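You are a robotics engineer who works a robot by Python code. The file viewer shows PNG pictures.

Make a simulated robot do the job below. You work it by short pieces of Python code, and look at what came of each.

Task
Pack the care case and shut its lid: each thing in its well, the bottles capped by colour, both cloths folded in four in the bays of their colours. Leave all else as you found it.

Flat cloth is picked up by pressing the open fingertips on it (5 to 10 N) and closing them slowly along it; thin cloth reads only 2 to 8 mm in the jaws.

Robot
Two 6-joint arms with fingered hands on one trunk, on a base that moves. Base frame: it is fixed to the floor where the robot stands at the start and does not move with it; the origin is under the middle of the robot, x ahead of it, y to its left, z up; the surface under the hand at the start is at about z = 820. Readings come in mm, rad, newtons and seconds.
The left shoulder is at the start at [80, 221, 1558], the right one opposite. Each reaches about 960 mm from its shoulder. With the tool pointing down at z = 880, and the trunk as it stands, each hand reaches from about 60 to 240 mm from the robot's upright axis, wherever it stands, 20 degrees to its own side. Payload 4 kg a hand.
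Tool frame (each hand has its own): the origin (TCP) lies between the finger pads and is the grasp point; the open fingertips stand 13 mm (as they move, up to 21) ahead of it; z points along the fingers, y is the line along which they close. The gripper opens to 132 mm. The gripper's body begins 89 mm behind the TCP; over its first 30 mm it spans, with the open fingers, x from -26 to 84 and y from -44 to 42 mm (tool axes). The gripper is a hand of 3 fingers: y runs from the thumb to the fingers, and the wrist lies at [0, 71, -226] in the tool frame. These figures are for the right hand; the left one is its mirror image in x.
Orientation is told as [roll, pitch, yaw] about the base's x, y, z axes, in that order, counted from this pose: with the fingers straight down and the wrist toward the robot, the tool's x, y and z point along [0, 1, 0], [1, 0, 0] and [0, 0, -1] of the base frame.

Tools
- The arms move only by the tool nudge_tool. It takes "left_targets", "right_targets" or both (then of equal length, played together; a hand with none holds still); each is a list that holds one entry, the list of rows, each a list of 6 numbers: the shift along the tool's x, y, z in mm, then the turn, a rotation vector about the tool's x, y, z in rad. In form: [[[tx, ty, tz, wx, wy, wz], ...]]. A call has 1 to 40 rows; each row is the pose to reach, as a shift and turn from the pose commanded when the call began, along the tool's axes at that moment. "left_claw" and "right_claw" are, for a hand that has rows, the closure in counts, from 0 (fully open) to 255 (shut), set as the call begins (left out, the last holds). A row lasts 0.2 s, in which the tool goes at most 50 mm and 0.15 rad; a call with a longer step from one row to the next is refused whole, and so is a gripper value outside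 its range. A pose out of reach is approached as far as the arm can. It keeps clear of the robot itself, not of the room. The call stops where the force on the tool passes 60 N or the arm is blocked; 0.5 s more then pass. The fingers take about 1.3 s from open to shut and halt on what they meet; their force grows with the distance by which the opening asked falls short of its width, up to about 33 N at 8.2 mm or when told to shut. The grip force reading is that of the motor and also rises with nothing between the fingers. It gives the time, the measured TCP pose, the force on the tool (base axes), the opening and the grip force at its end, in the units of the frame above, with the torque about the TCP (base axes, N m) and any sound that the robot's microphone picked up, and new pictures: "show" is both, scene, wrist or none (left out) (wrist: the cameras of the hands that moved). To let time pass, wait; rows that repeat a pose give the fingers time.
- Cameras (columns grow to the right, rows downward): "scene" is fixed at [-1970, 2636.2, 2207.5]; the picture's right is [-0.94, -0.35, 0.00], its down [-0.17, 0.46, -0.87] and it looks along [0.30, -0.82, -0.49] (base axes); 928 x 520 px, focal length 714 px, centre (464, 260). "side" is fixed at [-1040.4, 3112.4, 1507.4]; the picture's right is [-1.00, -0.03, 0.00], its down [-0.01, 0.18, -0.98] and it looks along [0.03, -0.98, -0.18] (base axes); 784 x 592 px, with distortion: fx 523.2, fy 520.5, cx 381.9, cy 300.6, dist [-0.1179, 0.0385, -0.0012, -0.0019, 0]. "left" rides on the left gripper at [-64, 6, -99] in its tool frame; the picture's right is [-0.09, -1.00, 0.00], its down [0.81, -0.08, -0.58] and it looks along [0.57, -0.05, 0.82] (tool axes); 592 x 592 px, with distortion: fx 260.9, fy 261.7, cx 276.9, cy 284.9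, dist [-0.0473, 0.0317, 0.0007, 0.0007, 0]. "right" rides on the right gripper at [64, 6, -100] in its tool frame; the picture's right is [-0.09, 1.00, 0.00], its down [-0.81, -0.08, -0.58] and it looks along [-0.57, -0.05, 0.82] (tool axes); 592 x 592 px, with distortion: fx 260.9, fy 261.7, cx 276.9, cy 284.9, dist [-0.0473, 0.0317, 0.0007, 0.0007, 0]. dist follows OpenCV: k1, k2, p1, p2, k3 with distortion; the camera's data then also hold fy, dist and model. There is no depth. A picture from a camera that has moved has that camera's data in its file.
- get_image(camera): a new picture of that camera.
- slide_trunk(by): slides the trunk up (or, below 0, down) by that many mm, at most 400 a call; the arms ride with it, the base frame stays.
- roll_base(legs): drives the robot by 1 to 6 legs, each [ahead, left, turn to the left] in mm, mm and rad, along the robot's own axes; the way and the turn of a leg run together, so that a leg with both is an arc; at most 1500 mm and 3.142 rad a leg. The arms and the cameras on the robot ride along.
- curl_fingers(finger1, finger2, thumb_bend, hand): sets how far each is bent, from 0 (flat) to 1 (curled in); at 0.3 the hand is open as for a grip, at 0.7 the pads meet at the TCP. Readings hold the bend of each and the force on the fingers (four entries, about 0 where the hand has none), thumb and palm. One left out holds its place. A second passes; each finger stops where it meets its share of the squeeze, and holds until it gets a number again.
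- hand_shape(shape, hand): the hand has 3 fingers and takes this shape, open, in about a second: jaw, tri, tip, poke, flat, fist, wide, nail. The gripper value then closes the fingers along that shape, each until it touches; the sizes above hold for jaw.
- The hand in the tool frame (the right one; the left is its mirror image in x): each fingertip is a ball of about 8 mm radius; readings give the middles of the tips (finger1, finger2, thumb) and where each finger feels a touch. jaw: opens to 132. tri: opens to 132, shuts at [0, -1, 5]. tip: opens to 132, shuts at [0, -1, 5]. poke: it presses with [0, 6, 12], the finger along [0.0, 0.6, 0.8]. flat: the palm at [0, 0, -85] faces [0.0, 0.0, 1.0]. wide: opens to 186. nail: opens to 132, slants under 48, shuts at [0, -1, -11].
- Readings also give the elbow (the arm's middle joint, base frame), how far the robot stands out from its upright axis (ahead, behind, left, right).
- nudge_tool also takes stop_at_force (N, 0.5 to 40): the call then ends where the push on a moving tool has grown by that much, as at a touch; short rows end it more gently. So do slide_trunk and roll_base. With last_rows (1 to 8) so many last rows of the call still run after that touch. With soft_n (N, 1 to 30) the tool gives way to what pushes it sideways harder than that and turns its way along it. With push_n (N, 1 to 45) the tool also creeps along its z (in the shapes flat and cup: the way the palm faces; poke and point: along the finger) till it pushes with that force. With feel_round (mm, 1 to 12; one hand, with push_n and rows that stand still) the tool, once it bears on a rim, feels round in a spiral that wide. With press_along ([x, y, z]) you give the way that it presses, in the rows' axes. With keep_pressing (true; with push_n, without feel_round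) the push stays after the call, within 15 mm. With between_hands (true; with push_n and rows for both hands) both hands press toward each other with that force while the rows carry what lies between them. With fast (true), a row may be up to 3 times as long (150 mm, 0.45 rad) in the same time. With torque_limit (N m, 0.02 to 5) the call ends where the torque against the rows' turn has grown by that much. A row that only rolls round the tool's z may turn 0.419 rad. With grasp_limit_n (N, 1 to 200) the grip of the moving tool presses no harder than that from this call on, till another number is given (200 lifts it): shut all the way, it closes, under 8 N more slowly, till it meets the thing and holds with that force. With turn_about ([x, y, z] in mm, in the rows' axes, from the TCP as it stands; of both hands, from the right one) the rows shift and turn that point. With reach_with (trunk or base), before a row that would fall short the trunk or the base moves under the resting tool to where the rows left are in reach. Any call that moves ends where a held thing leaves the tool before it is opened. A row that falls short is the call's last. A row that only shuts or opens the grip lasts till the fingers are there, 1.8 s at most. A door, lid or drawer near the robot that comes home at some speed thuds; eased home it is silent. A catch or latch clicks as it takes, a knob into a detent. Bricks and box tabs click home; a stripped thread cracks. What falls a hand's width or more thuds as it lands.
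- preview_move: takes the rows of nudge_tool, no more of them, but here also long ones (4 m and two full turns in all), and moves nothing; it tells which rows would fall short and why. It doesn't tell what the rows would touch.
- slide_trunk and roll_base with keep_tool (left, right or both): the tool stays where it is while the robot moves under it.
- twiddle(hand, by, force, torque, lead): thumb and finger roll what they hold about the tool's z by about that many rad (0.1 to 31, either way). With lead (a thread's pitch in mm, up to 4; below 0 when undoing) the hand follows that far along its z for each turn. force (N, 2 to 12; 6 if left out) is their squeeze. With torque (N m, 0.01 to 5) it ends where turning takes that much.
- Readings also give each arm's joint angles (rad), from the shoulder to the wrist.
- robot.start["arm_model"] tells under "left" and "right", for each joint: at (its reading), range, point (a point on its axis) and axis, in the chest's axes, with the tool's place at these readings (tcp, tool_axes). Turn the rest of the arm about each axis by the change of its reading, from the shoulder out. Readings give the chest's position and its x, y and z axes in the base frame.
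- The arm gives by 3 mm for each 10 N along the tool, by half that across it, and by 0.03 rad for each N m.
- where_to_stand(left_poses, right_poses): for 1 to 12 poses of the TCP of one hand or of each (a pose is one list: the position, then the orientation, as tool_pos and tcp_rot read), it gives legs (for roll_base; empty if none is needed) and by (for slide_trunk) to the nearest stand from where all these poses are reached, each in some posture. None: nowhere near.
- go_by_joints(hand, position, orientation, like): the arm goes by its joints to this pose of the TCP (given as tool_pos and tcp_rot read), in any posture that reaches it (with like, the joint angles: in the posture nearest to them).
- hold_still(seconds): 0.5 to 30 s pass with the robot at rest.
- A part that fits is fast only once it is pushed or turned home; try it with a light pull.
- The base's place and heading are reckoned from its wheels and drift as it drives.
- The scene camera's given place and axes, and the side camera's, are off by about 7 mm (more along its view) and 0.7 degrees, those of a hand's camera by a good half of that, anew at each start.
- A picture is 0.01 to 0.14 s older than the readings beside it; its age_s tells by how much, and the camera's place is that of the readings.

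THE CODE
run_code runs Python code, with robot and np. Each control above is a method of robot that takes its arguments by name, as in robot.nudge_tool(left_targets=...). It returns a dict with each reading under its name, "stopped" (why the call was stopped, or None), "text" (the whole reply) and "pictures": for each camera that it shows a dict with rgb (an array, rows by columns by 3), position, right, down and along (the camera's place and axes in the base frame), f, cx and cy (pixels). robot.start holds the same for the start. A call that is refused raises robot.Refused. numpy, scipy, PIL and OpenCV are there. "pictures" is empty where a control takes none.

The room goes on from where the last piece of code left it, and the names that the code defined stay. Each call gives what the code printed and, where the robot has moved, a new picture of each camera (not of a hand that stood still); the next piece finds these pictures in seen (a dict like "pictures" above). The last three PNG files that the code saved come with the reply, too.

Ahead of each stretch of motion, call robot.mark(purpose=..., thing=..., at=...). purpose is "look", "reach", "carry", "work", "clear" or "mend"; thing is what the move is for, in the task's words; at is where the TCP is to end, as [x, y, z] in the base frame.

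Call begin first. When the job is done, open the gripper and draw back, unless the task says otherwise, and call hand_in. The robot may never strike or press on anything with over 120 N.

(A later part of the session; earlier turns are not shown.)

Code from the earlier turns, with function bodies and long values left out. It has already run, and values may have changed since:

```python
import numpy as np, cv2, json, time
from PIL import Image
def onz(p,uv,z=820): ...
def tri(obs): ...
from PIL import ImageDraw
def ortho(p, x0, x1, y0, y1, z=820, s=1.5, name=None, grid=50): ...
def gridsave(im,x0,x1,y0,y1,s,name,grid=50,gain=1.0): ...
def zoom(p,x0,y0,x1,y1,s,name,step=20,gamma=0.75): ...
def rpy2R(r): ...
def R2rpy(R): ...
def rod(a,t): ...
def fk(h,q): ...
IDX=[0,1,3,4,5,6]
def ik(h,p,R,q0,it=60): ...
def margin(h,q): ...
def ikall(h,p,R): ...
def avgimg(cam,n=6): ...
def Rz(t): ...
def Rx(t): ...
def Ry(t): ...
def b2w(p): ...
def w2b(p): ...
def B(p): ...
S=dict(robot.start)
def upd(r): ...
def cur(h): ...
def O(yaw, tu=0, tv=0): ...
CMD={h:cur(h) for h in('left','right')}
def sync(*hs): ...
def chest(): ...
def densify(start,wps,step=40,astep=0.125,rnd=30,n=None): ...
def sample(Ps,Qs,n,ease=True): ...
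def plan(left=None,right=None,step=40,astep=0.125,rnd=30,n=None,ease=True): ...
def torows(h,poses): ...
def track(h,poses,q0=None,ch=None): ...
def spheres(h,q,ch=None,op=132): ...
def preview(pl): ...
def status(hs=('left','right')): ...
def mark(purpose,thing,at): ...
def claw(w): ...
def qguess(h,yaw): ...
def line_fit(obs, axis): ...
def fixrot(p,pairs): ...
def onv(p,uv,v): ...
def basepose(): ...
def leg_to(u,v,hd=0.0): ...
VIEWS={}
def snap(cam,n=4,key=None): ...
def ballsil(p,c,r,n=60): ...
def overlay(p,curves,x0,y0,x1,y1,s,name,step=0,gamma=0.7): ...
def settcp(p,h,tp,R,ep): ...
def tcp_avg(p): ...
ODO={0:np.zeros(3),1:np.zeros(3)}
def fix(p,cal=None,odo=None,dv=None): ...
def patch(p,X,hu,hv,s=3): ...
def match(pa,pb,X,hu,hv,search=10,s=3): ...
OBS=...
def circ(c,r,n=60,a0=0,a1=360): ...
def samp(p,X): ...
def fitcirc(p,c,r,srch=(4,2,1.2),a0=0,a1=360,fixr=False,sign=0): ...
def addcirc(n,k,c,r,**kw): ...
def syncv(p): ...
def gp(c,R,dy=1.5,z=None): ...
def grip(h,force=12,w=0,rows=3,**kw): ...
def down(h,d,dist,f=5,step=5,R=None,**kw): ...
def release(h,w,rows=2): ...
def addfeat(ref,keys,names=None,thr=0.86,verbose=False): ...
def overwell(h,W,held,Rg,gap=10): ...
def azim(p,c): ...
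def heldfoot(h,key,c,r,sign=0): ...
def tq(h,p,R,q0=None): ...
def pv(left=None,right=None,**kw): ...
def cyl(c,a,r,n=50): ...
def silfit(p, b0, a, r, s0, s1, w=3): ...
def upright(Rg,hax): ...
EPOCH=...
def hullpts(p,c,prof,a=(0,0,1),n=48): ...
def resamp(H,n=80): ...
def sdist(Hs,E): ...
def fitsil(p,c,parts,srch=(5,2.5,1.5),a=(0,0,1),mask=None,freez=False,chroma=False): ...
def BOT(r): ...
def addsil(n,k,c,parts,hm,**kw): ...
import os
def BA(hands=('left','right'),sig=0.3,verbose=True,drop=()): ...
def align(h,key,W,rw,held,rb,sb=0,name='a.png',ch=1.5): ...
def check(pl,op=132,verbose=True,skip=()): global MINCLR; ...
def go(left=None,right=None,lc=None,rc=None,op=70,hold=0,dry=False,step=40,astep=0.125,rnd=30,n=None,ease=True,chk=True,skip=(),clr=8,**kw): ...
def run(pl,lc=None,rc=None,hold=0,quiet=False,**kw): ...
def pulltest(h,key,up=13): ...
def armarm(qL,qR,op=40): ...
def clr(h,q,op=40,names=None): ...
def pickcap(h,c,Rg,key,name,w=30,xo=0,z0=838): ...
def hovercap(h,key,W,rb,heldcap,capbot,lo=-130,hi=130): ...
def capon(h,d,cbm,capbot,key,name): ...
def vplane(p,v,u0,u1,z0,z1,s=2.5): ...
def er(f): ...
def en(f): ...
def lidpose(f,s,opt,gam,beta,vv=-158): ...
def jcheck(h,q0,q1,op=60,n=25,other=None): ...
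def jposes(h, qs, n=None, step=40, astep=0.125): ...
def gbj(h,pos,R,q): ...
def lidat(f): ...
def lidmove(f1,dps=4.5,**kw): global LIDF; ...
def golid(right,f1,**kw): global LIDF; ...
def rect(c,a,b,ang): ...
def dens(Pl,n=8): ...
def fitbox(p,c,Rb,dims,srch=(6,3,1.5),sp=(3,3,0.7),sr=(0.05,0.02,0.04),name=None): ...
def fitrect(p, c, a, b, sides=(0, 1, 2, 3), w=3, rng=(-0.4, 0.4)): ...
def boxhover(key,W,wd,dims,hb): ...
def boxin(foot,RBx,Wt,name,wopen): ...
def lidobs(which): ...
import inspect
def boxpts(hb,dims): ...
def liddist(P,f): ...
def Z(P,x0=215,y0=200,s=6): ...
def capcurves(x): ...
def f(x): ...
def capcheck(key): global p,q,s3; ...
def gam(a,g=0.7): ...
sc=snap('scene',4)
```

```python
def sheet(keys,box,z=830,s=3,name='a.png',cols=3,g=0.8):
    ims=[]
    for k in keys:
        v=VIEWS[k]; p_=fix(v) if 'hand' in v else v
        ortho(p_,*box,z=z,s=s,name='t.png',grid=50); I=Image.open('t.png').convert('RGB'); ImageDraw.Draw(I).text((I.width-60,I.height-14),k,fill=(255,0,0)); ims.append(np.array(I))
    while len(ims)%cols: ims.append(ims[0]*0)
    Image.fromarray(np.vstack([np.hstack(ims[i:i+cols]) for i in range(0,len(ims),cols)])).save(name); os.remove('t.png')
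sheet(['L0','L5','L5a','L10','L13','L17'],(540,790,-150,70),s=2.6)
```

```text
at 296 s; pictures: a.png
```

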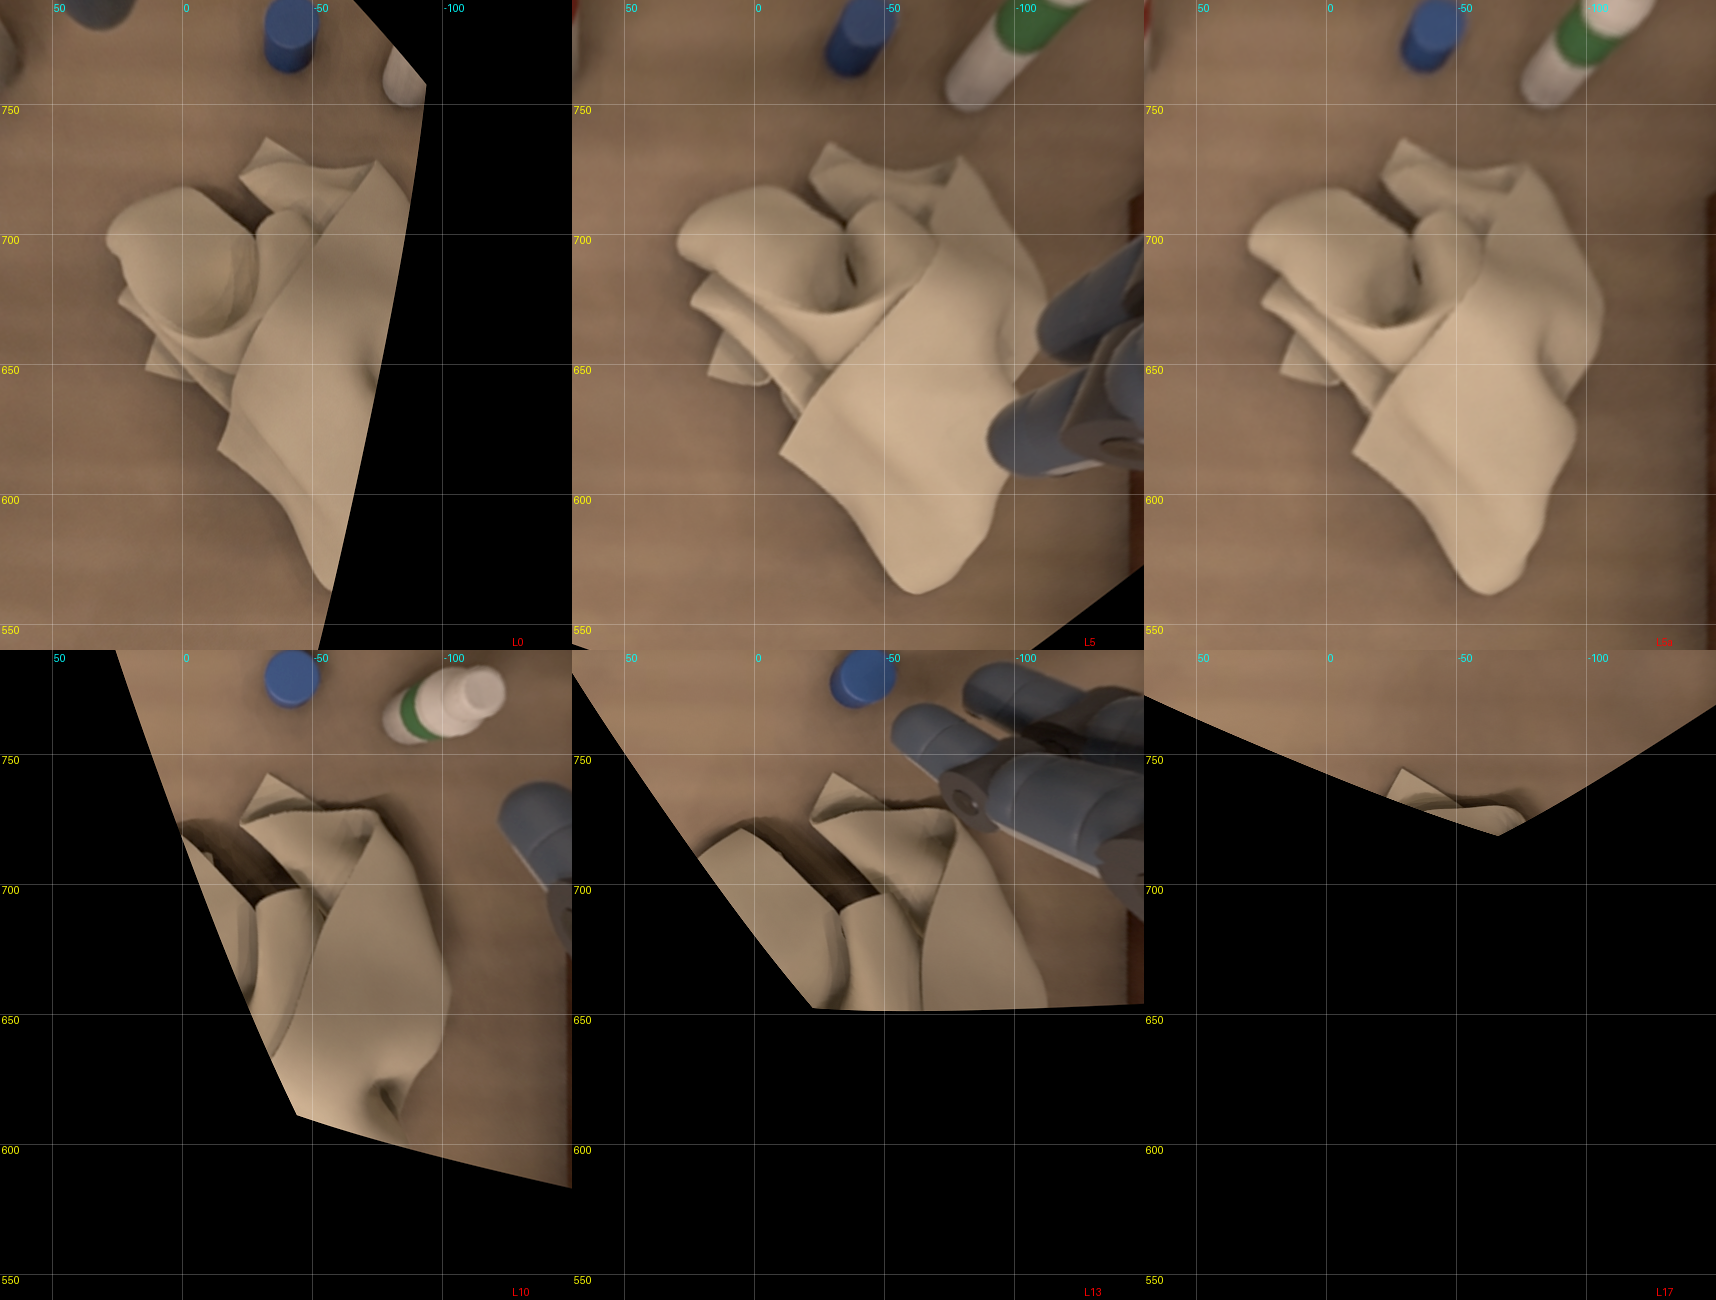

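```python
t,R=CMD['left']
pl=go(left=[(t-R[:,2]*50,R),([660,20,1120],R)],op=76,rnd=20,clr=-50,dry=True)
qa=check(pl,op=76,verbose=False)['left'][-1][0]; print(qa)
# hypothetical chest after the roll
c0,Rc0=chest(); CH=(np.array([72.,-20,c0[2]]),np.eye(3))
OBS['cloth2']=([620,115,818],[820,280,865])
def jcheck2(h,q0,q1,ch,op=60,n=25):
    worst={}; zs=[]
    for f in np.linspace(0,1,n):
        q=np.array(q0)*(1-f)+np.array(q1)*f
        for nm,c,r in spheres(h,q,ch,op=op):
            for on,(lo,hi) in OBS.items(): worst[on]=min(worst.get(on,1e9),round(np.linalg.norm(np.maximum(np.maximum(np.array(lo)-c,c-np.array(hi)),0))-r))
        zs.append((ch[0]+ch[1]@fk(h,q)[0]).round(0).tolist())
    return {k:v for k,v in worst.items() if v<90},zs[::4]
for yaw in(-100,-110,-130,-150):
    for pos in([600,-10,960],):
        sols=[s for s in ikall('left',np.array(pos)-CH[0],O(yaw)) if s[5]<0]
        for s in sols: print(yaw,s[IDX].round(2),jcheck2('left',qa,s,CH,76))
```

```text
left 8 rows; ikerr 0.000 margin 0.44 dq 0.09 qend [ 0.45  0.22  1.53 -1.7   1.57  0.24] {'backwall': (21, 'body', 1), 'lid2': (21, 'fing', 0), 'lid3': (-1, 'fing', 0)}
[ 0.45  0.22  0.    1.53 -1.7   1.57  0.24]
-100 [-0.57  0.4   1.39 -0.71 -1.99 -1.41] ({'backwall': -10, 'cloth1': 84}, [[582.0, 167.0, 1121.0], [709.0, 122.0, 1163.0], [810.0, 110.0, 1194.0], [868.0, 115.0, 1173.0], [860.0, 103.0, 1095.0], [768.0, 57.0, 1001.0], [600.0, -10.0, 960.0]])
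-110 [-0.57  0.36  1.44 -0.72 -1.9  -1.56] ({'backwall': -10, 'cloth1': 84}, [[582.0, 167.0, 1121.0], [704.0, 119.0, 1161.0], [803.0, 103.0, 1191.0], [860.0, 105.0, 1172.0], [853.0, 93.0, 1098.0], [764.0, 50.0, 1006.0], [600.0, -10.0, 960.0]])
-130 [-0.58  0.3   1.54 -0.7  -1.7  -1.84] ({'backwall': -9, 'cloth1': 84}, [[582.0, 167.0, 1121.0], [694.0, 115.0, 1157.0], [787.0, 92.0, 1186.0], [842.0, 88.0, 1172.0], [838.0, 76.0, 1103.0], [756.0, 39.0, 1012.0], [600.0, -10.0, 960.0]])
-150 [-0.56  0.23  1.63 -0.6  -1.51 -2.13] ({'backwall': 2, 'cloth1': 84}, [[582.0, 167.0, 1121.0], [685.0, 112.0, 1155.0], [771.0, 86.0, 1185.0], [825.0, 79.0, 1174.0], [824.0, 66.0, 1108.0], [747.0, 31.0, 1017.0], [600.0, -10.0, 960.0]])
at 296 s; pictures: scene, side
```

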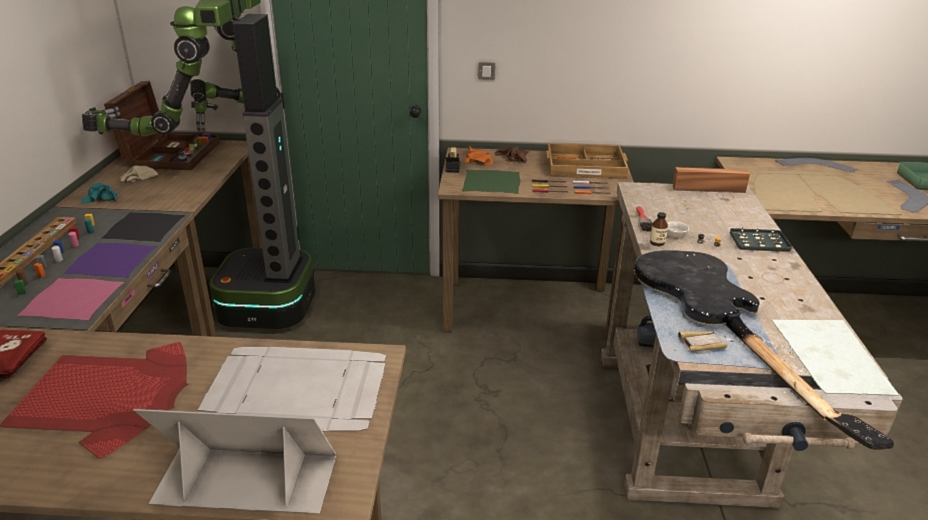

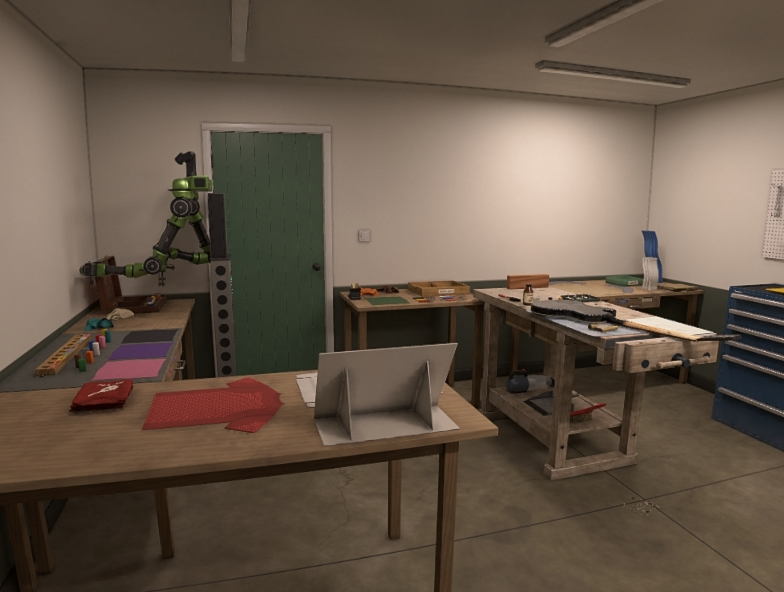

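```python
out=[]
def devline(h,q0,q1,ch):
    P=np.array([ch[0]+ch[1]@fk(h,np.array(q0)*(1-f)+np.array(q1)*f)[0] for f in np.linspace(0,1,25)]); d=P[-1]-P[0]; s=np.clip((P-P[0])@d/(d@d),0,1)
    return np.linalg.norm(P-P[0]-s[:,None]*d,axis=1).max(),np.linalg.norm(np.diff(P,axis=0),axis=1).sum()
for st in([660,20,1120],[600,0,1110],[560,-20,1100],[520,-20,1080]):
  for rot in(0,-20,20):
    Rs=Rz(np.radians(rot))@R
    qs,e=tq('left',st,Rs,qa)
    if e>0.01: continue
    for yaw in(-110,-130,-150):
      for pos in([600,-10,960],[540,0,960],[490,20,970]):
        s,e=ik('left',np.array(pos)-CH[0],O(yaw),[-0.57,0.36,0,1.44,-0.72,-1.9,-1.56])
        if e>0.01: continue
        w,_=jcheck2('left',qs,s,CH,76,13); dv,ln=devline('left',qs,s,CH)
        out.append((w.get('backwall',90),round(dv),round(ln),st,rot,yaw,pos))
for o in sorted([o for o in out if o[0]>=35],key=lambda o:o[1])[:25]: print(o)
```

```text
(90, 182, 569, [660, 20, 1120], 20, -150, [490, 20, 970])
(81, 192, 601, [660, 20, 1120], 20, -130, [490, 20, 970])
(66, 202, 582, [660, 20, 1120], 20, -150, [540, 0, 960])
(90, 204, 569, [600, 0, 1110], 20, -150, [490, 20, 970])
(54, 214, 613, [660, 20, 1120], 20, -130, [540, 0, 960])
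(90, 217, 602, [600, 0, 1110], 20, -130, [490, 20, 970])
(90, 221, 562, [560, -20, 1100], 20, -150, [490, 20, 970])
(62, 224, 620, [660, 20, 1120], 0, -150, [490, 20, 970])
(41, 225, 652, [660, 20, 1120], 20, -110, [540, 0, 960])
(90, 228, 584, [600, 0, 1110], 20, -150, [540, 0, 960])
(45, 235, 651, [660, 20, 1120], 0, -130, [490, 20, 970])
(90, 236, 596, [560, -20, 1100], 20, -130, [490, 20, 970])
(90, 241, 579, [560, -20, 1100], 20, -150, [540, 0, 960])
(90, 242, 620, [600, 0, 1110], 0, -150, [490, 20, 970])
(78, 242, 617, [600, 0, 1110], 20, -130, [540, 0, 960])
(36, 244, 629, [660, 20, 1120], 0, -150, [540, 0, 960])
(56, 245, 598, [600, 0, 1110], 20, -150, [600, -10, 960])
(90, 246, 568, [520, -20, 1080], 20, -150, [490, 20, 970])
(72, 247, 596, [560, -20, 1100], 20, -150, [600, -10, 960])
(81, 250, 609, [520, -20, 1080], 20, -150, [600, -10, 960])
(90, 253, 588, [520, -20, 1080], 20, -150, [540, 0, 960])
(77, 255, 653, [600, 0, 1110], 0, -130, [490, 20, 970])
(68, 256, 657, [600, 0, 1110], 20, -110, [540, 0, 960])
(90, 256, 615, [560, -20, 1100], 0, -150, [490, 20, 970])
(90, 257, 613, [560, -20, 1100], 20, -130, [540, 0, 960])
at 296 s; pictures: none, as the robot has not moved
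```

```python
out=[]
for st in([660,20,1120],[680,0,1100],[660,-20,1080]):
  for rot in(20,35,50):
    Rs=Rz(np.radians(rot))@R
    qs,e=tq('left',st,Rs,qa)
    if e>0.01: continue
    for yaw in(-110,-130):
      for pos in([600,-10,960],[560,0,960],[520,10,965]):
        s,e=ik('left',np.array(pos)-CH[0],O(yaw),[-0.57,0.36,0,1.44,-0.72,-1.9,-1.56])
        if e>0.01: continue
        w,_=jcheck2('left',qs,s,CH,76,13); dv,ln=devline('left',qs,s,CH)
        out.append((w.get('backwall',90),round(dv),round(ln),st,rot,yaw,pos,clr('left',qs,76)['backwall'],qs[IDX].round(2)))
for o in sorted([o for o in out if o[0]>=35 and o[1]<190],key=lambda o:o[2]+600-o[6][0])[:14]: print(o)
```

```text
(90, 172, 475, [660, -20, 1080], 50, -130, [600, -10, 960], 165, array([ 0.25, -0.35,  2.  , -1.99,  0.51,  0.47]))
(79, 166, 503, [680, 0, 1100], 50, -130, [600, -10, 960], 145, array([ 0.3 , -0.29,  2.01, -2.06,  0.59,  0.55]))
(90, 150, 467, [660, -20, 1080], 50, -130, [560, 0, 960], 165, array([ 0.25, -0.35,  2.  , -1.99,  0.51,  0.47]))
(88, 186, 512, [660, -20, 1080], 50, -110, [600, -10, 960], 165, array([ 0.25, -0.35,  2.  , -1.99,  0.51,  0.47]))
(90, 144, 496, [680, 0, 1100], 50, -130, [560, 0, 960], 145, array([ 0.3 , -0.29,  2.01, -2.06,  0.59,  0.55]))
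(80, 185, 541, [660, 20, 1120], 50, -130, [600, -10, 960], 165, array([ 0.4 , -0.31,  2.09, -2.04,  0.7 ,  0.56]))
(73, 179, 541, [680, 0, 1100], 50, -110, [600, -10, 960], 145, array([ 0.3 , -0.29,  2.01, -2.06,  0.59,  0.55]))
(90, 133, 462, [660, -20, 1080], 50, -130, [520, 10, 965], 165, array([ 0.25, -0.35,  2.  , -1.99,  0.51,  0.47]))
(90, 164, 505, [660, -20, 1080], 50, -110, [560, 0, 960], 165, array([ 0.25, -0.35,  2.  , -1.99,  0.51,  0.47]))
(84, 179, 512, [660, -20, 1080], 35, -130, [560, 0, 960], 160, array([ 0.36, -0.21,  1.89, -1.84,  0.87,  0.32]))
(90, 162, 532, [660, 20, 1120], 50, -130, [560, 0, 960], 165, array([ 0.4 , -0.31,  2.09, -2.04,  0.7 ,  0.56]))
(90, 129, 492, [680, 0, 1100], 50, -130, [520, 10, 965], 145, array([ 0.3 , -0.29,  2.01, -2.06,  0.59,  0.55]))
(90, 157, 534, [680, 0, 1100], 50, -110, [560, 0, 960], 145, array([ 0.3 , -0.29,  2.01, -2.06,  0.59,  0.55]))
(71, 173, 536, [680, 0, 1100], 35, -130, [560, 0, 960], 140, array([ 0.4 , -0.14,  1.88, -1.87,  0.93,  0.38]))
at 296 s; pictures: none, as the robot has not moved
```

```python
t,R=CMD['left']; Rs=Rz(np.radians(50))@R
mark('clear','the lid',[660,-20,1080])
release('left',76)
r=go(left=[(t-R[:,2]*50,R),([660,-20,1080],Rs)],op=76,rnd=20,clr=-3)
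if r and not r['stopped']:
    mark('reach','the cream cloth',[590,-10,960])
    lg=leg_to(70,-20,0); print(lg)
    r=upd(robot.roll_base(legs=[lg])); print(r['stopped']); EPOCH+=1; ODO[EPOCH]=np.zeros(3); sync(); print(basepose(),chest()[0]); status()
    s,e=tq('left',[590,-10,960],O(-125),[-0.57,0.36,0,1.44,-0.72,-1.9,-1.56]); print(s,e,jcheck('left',S['left_joint angles'],s,76))
```

```text
left 11 rows; ikerr 0.000 margin 0.57 dq 0.14 qend [ 0.25 -0.35  2.   -1.98  0.52  0.46] {'backwall': (22, 'body', 1), 'lid2': (21, 'fing', 0), 'lid3': (-1, 'fing', 0)}
left pos [ 657.5  -22.  1081.2] rpy [  87.    -7.8 -141.2] F [-0.7  0.1 -0.4] M [ 0.   -0.03 -0.02] w 75.3 gf 0.0 dcmd [-2.5 -2.   1.2]
[-77.72208139436688, 148.30858651654293, -0.0040000000000000036]
None
(array([ 73.02, -25.52]), np.float64(-0.0030000000000000027)) [  73.49  -19.28 1478.1 ]
left pos [ 582.2  123.8 1081. ] rpy [  87.1   -7.8 -141.5] F [ 0.8 -0.  -0.6] M [-0.01  0.   -0.02] w 75.3 gf 0.0 dcmd [0. 0. 0.]
right pos [ 355.5 -217.2  970.9] rpy [ -7.    1.9 103.5] F [ 0.1 -0.   1.2] M [0.   0.   0.01] w 29.6 gf 0.0 dcmd [0. 0. 0.]
[-0.59  0.29  0.    1.56 -0.71 -1.77 -1.76] 2.924736862109194e-08 ({'cloth1': 80}, [[579.0, 123.0, 1083.0], [648.0, 135.0, 1114.0], [706.0, 151.0, 1122.0], [742.0, 153.0, 1094.0], [741.0, 126.0, 1038.0], [690.0, 66.0, 981.0], [590.0, -10.0, 960.0]])
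at 304 s; pictures: scene, right, left, side
```

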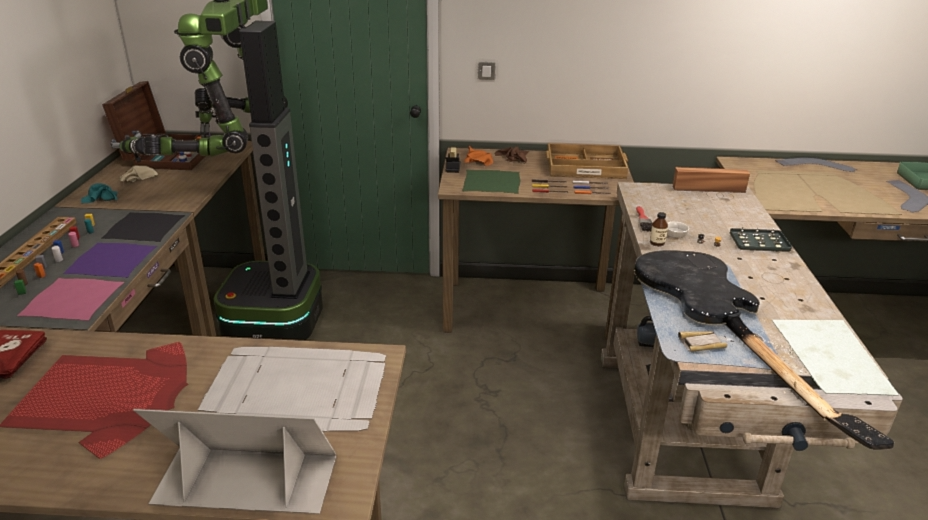

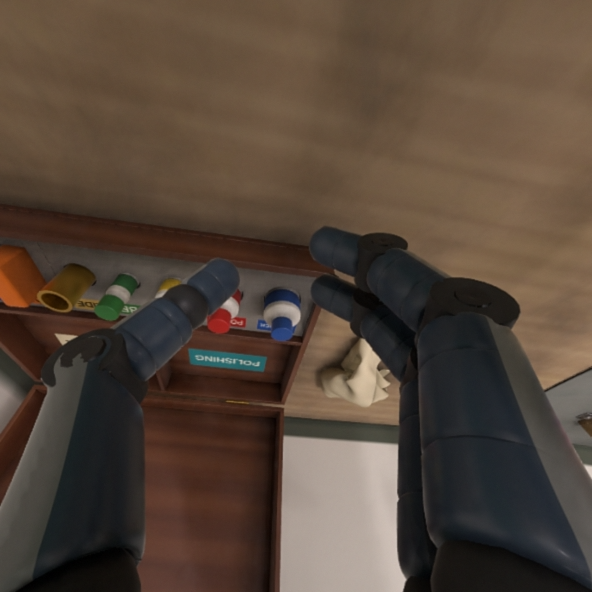

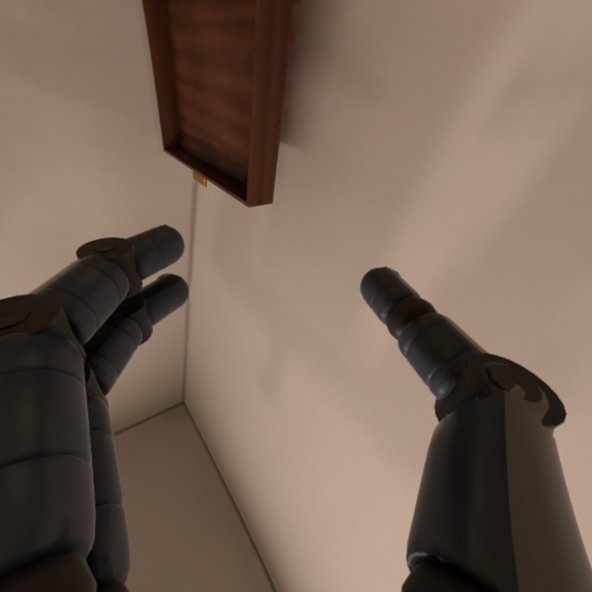

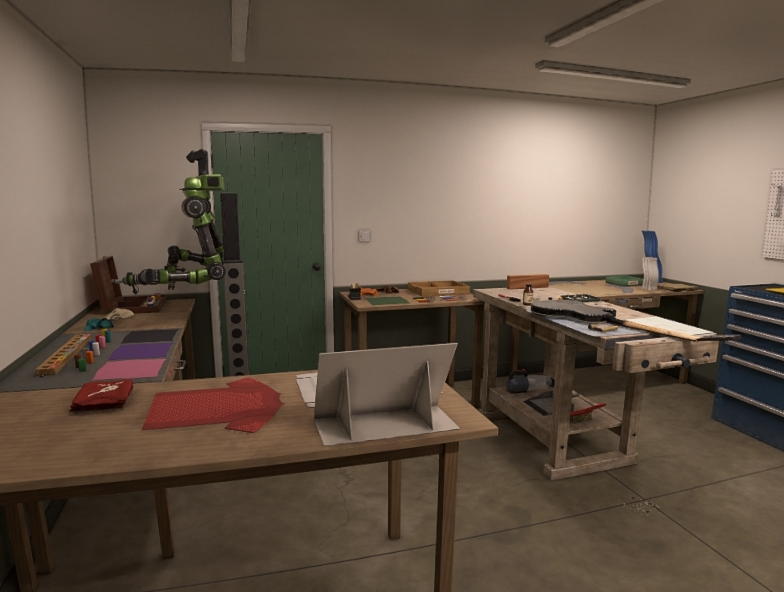

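```python
r=gbj('left',[590,-10,960],O(-125),s)
r=upd(robot.hand_shape(shape='tip',hand='left')); print(r['text'])
sync('left'); q=snap('left',4,'C1')
```

```text
stopped None
left pos [590.9  -9.5 960.3] rpy [  -0.1   -0.1 -125.1] F [-0.9  1.  -1. ] M [-0.01  0.   -0.02] w 75.1 gf 0.0 dcmd [0.9 0.5 0.3]
[-0.59, 0.274, 0.0, 1.58, -0.716, -1.775, -1.768]
clock: 310.8
left_tool_pos: [567.3, 165.6, 960.3]
left_tcp_rot: [-0.001, -0.002, -1.883]
left_wrist_force: [-0.2, -0.3, -0.7]
left_moment: [0.02, 0.0, -0.01]
left_gripper_width: 130.5
left_grasp_force: 0.0
left_shape: tip
left_bend: [0.31, 0.31, 0.3]
left_finger forces: [0.1, 0.0, 0.0, 0.0, 0.0, 0.0]
left_fingertips: [[-12.5, 73.2, 4.4], [11.8, 72.7, 4.9], [0.9, -75.3, 3.9]]
left_joint angles: [-0.59, 0.274, 0.0, 1.58, -0.716, -1.775, -1.768]
left_elbow: [216.4, 197.1, 1131.1]
right_tool_pos: [406.2, -106.0, 969.3]
right_tcp_rot: [-0.121, 0.031, 2.106]
right_wrist_force: [-0.4, 0.0, -0.1]
right_moment: [0.02, 0.03, 0.02]
right_gripper_width: 29.6
right_grasp_force: 0.0
right_shape: jaw
right_bend: [0.61, 0.61, 0.61]
right_finger forces: [0.0, 0.0, 0.0, 0.0, 0.0, 0.1]
right_fingertips: [[11.7, 22.5, 5.1], [-12.1, 22.2, 6.1], [1.0, -24.3, 4.3]]
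right_joint angles: [-0.525, -0.529, 0.0, 2.375, -0.77, -1.871, -1.471]
right_elbow: [111.8, -299.7, 1137.6]
trunk travel left (down, up): [-731.0, 109.0]
robot x, y, heading: [77.4, -2.9, 0.297]
stands out: [574.0, 290.0, 319.0, 372.0]
chest position: [77.2, 1.1, 1478.4]
chest axes: [[0.9564, 0.2921, -0.0013], [-0.2921, 0.9564, 0.0007], [0.0015, -0.0003, 1.0]]
at 311 s; pictures: scene, left, side
```

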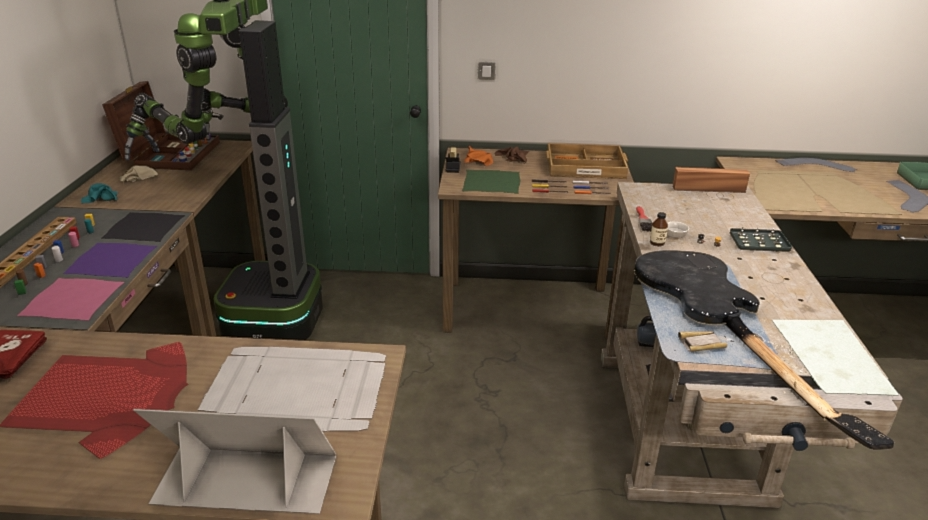

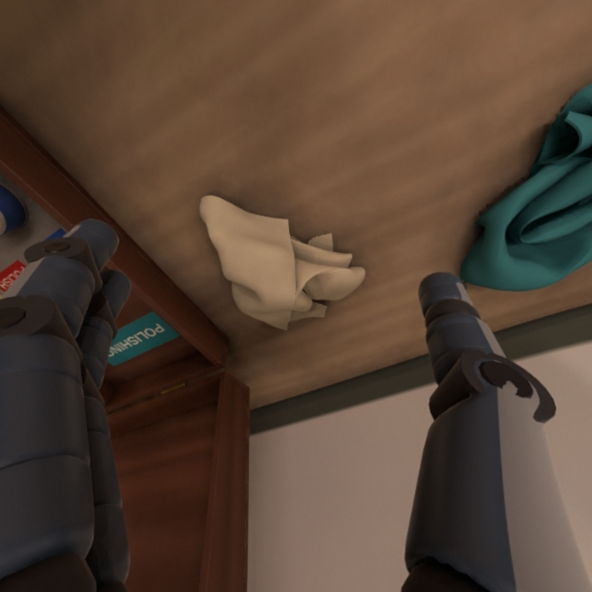

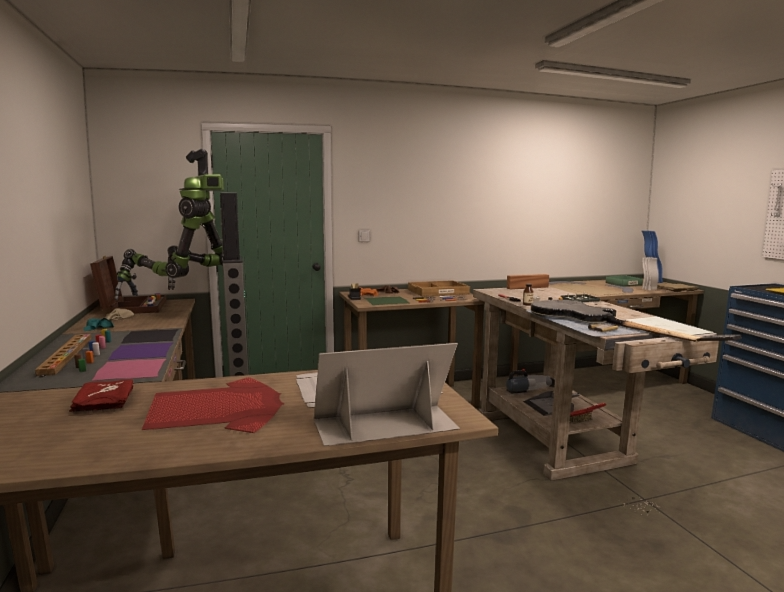

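```python
q=snap('right',4,'C1r')
sheet(['C1','L5a'],(540,790,-170,70),z=821,s=3.2,cols=2)
p=fix(VIEWS['C1r']); _=ortho(p,420,740,-420,-130,z=862,s=2.5,name='b.png')
```

```text
at 311 s; pictures: a.png, b.png
```

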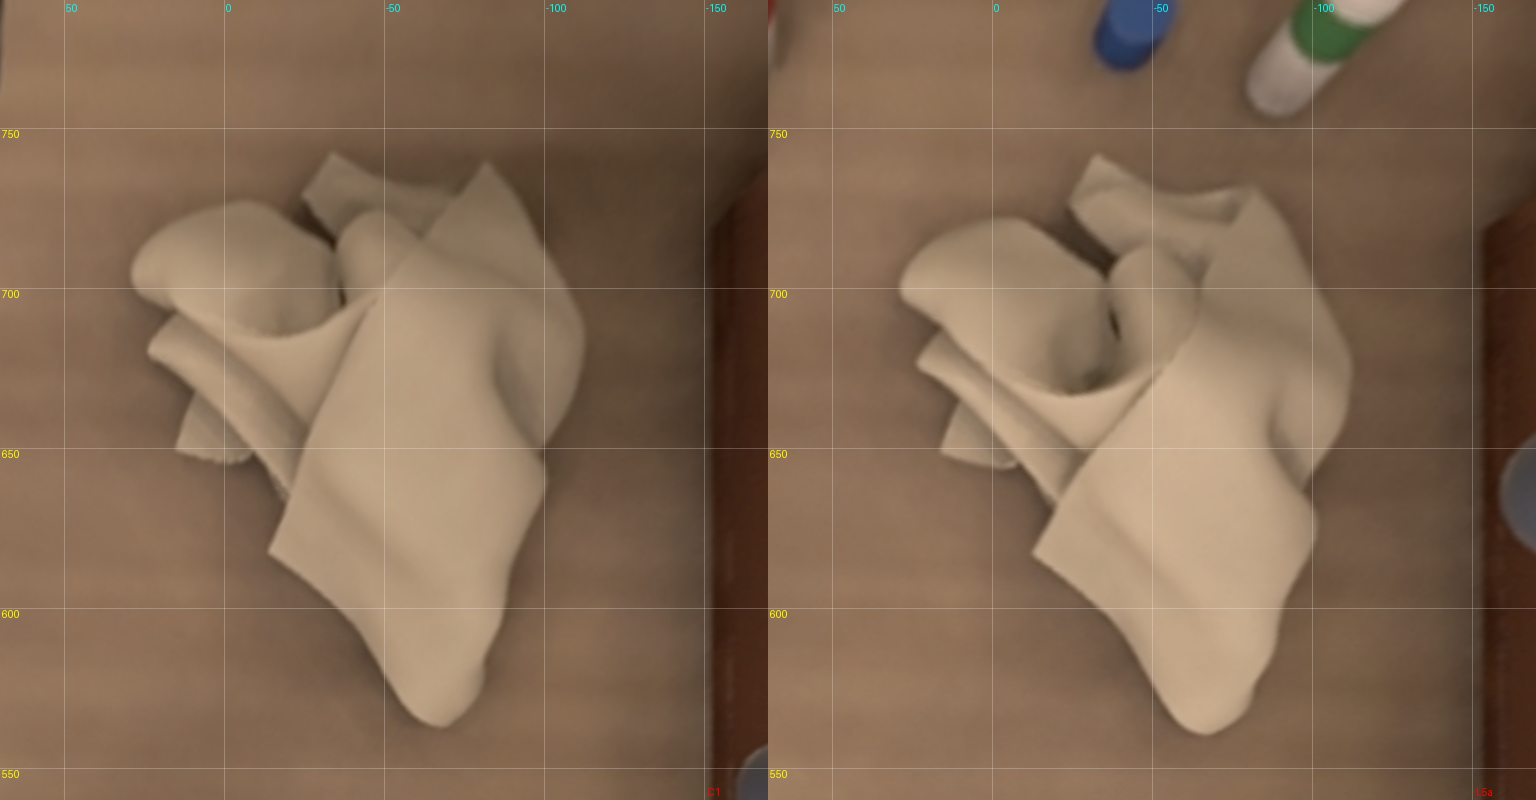

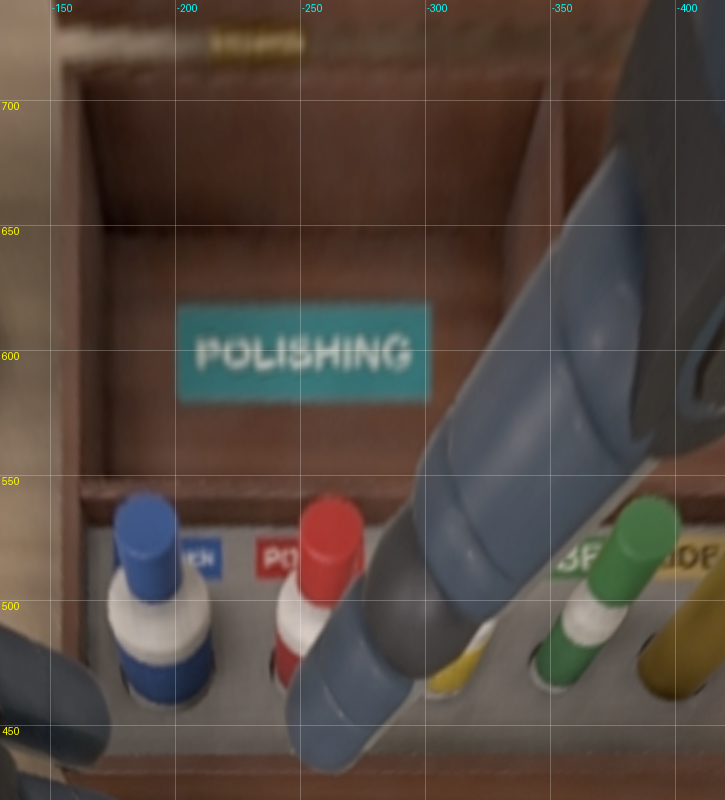

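```python
def ck(h): return 'lc' if h=='left' else 'rc'
def press(h,f=7,rows=4,**kw):
    t,R=CMD[h]; r=run({h:[(t,R)]*rows},push_n=f,press_along=[float(x) for x in R.T@np.array([0,0,-1.])],**kw); sync(h); return r
syncv(VIEWS['C1'])
Rg=O(-100); T=np.array([618.2,-17,0]); g=T+Rg[:,1]*23.5; g[2]=833
mark('reach','the cream cloth',g)
r=go(left=[(g+[-3,4,60],Rg),(g+[0,0,22],Rg)],lc=claw(30),op=30,rnd=15,skip=('cloth1',),clr=2)
r=down('left',[0,0,0],26,f=4,step=4)
press('left',7,3)
print(S['left_fingertips'],S['left_finger forces'])
q=snap('left',3,'C2'); _=zoom(q,170,170,390,350,4,'a.png',step=0,gamma=0.7)
```

```text
left 7 rows; ikerr 0.000 margin 0.18 dq 0.12 qend [-0.6   0.51  0.91 -0.63 -1.72 -1.14] {'bench': (23, 'fing', 6)}
left pos [614.2 -39.9 854.3] rpy [   0.1   -0.1 -100.1] F [0.3 0.2 0.5] M [0.   0.   0.01] w 33.3 gf 7.6 dcmd [ 0.1  0.2 -0.7]
STOPPED: stopped in row 7 (left hand): the held thing left the tool
left pos [615.3 -40.1 836.7] rpy [   0.1   -0.2 -100.1] F [-0.5  0.6  1.5] M [-0.06 -0.    0.  ] w 31.6 gf 0.0 dcmd [0. 0. 0.]
left pos [615.2 -39.6 837.4] rpy [   0.1   -0.4 -100. ] F [-0.5 -1.   7.9] M [-0.17  0.06 -0.02] w 29.6 gf 0.2 dcmd [-0.1  0.6  0.7]
[[-11.5, 23.2, 5.8], [11.4, 23.9, 4.5], [0.2, -23.8, 3.2]] [0.0, 0.1, 0.0, 0.1, 0.0, 0.0]
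at 316 s; pictures: scene, left, side, a.png
```

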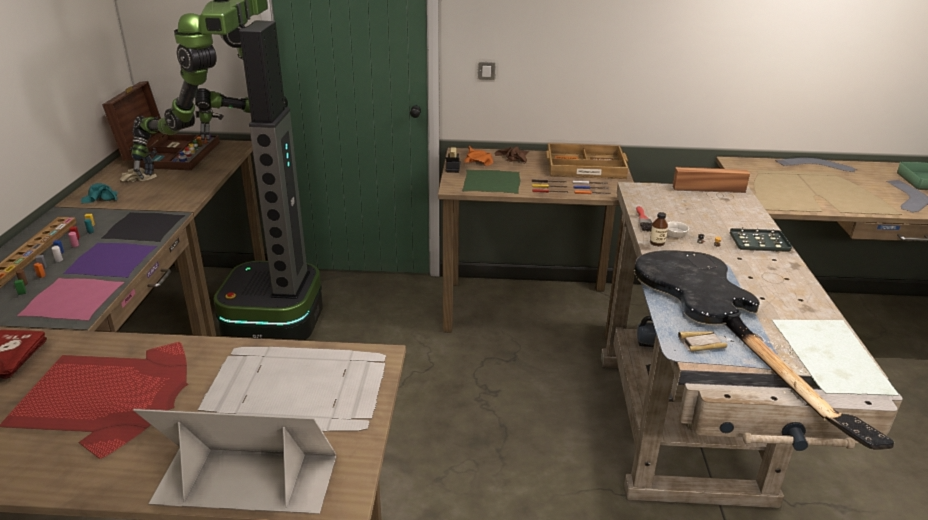

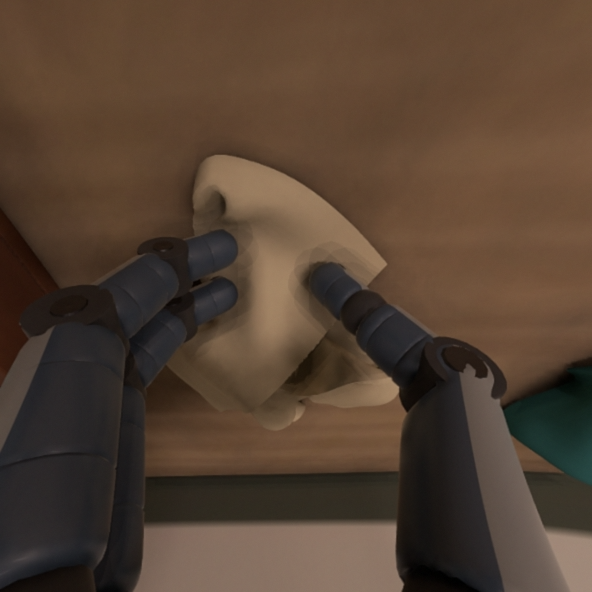

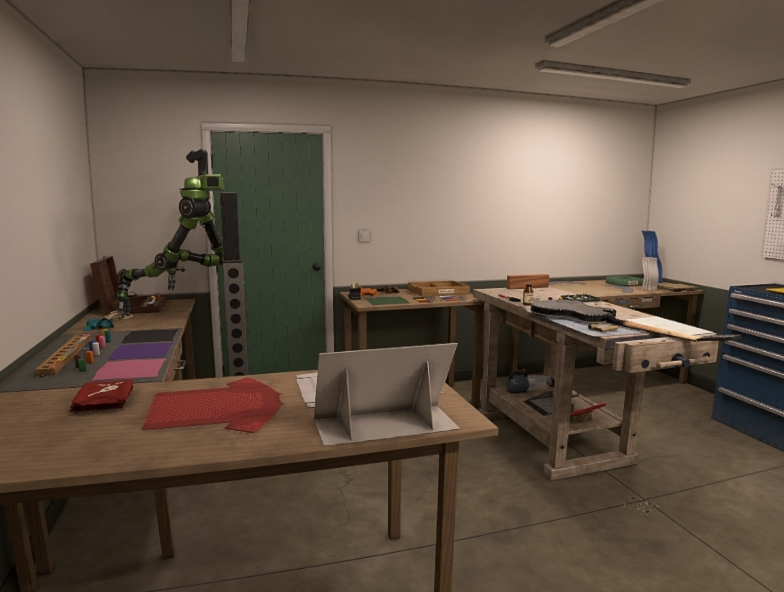

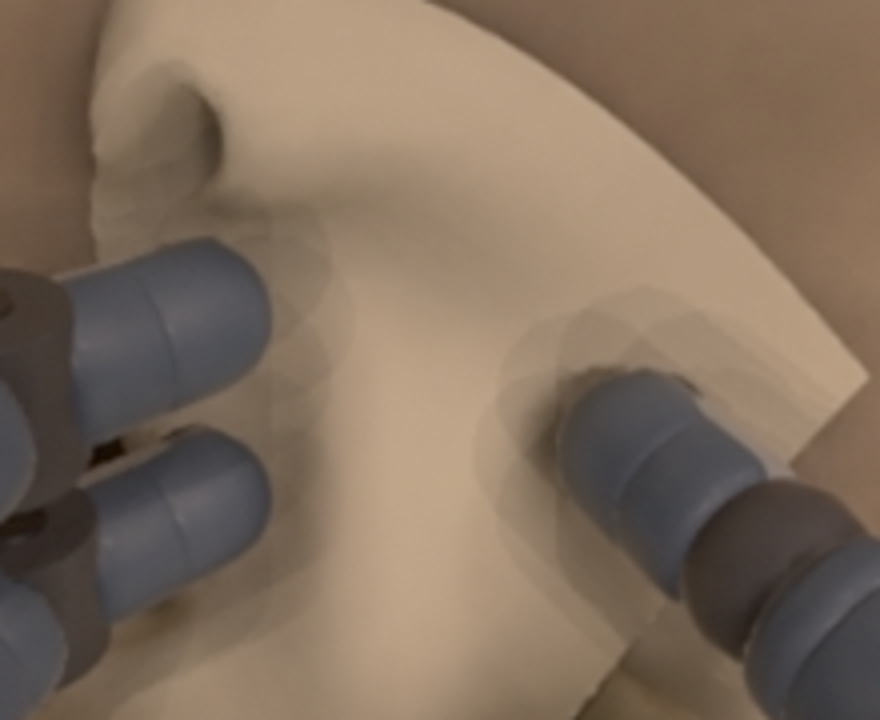

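```python
sheet(['C2'],(540,730,-130,70),z=822,s=4,cols=1)
p=fix(VIEWS['C2']); print(onz(p,(386.5,264),821),onz(p,(386.5,264),826)); t,R=p['tcpc']; print(t+np.array(S['left_fingertips'])@R.T)
```

```text
[618.58  11.62 821.  ] [615.39   9.48 826.  ]
[[599.56 -61.33 831.68]
 [621.99 -66.   833.03]
 [619.27 -17.07 833.98]]
at 316 s; pictures: a.png
```

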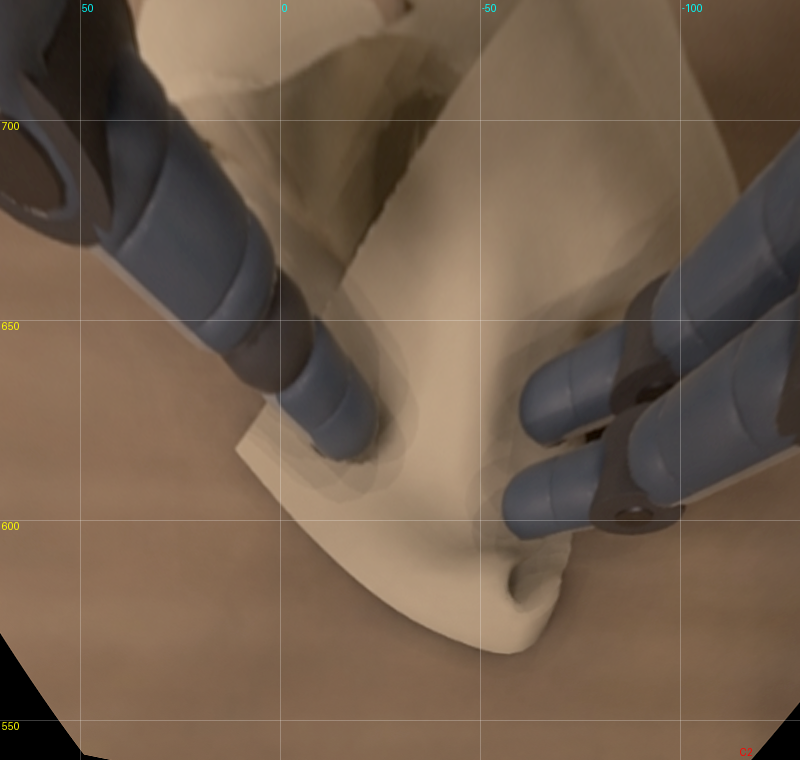

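```python
t,R=cur('left'); sync('left'); Rg=O(-98); T=np.array([618,8.5,0]); g=T+Rg[:,1]*23.5; g[2]=835
mark('mend','the cream cloth',g)
r=run({'left':[(t+[0,0,10],R),(t+[0,2,20],R),((t+g)/2+[0,0,22],Rg),(g+[0,0,21],Rg),(g+[0,0,15],Rg)]})
q=snap('left',3,'C3'); p=fix(q); _=zoom(q,170,170,390,350,4,'a.png',step=10,gamma=0.7)
sheet(['C3'],(540,730,-110,90),z=821,s=4,cols=1,name='b.png'); t,R=p['tcpc']; print(t+np.array(S['left_fingertips'])@R.T)
```

```text
left pos [614.  -15.7 848.8] rpy [ -0.1   0.2 -98. ] F [-0.7 -0.2  0.4] M [-0.01 -0.04 -0.02] w 28.6 gf 0.0 dcmd [-0.8 -1.  -1.2]
[[599.26 -37.51 842.57]
 [623.88 -40.48 842.74]
 [617.79   7.33 845.79]]
at 317 s; pictures: scene, left, side, a.png, b.png
```

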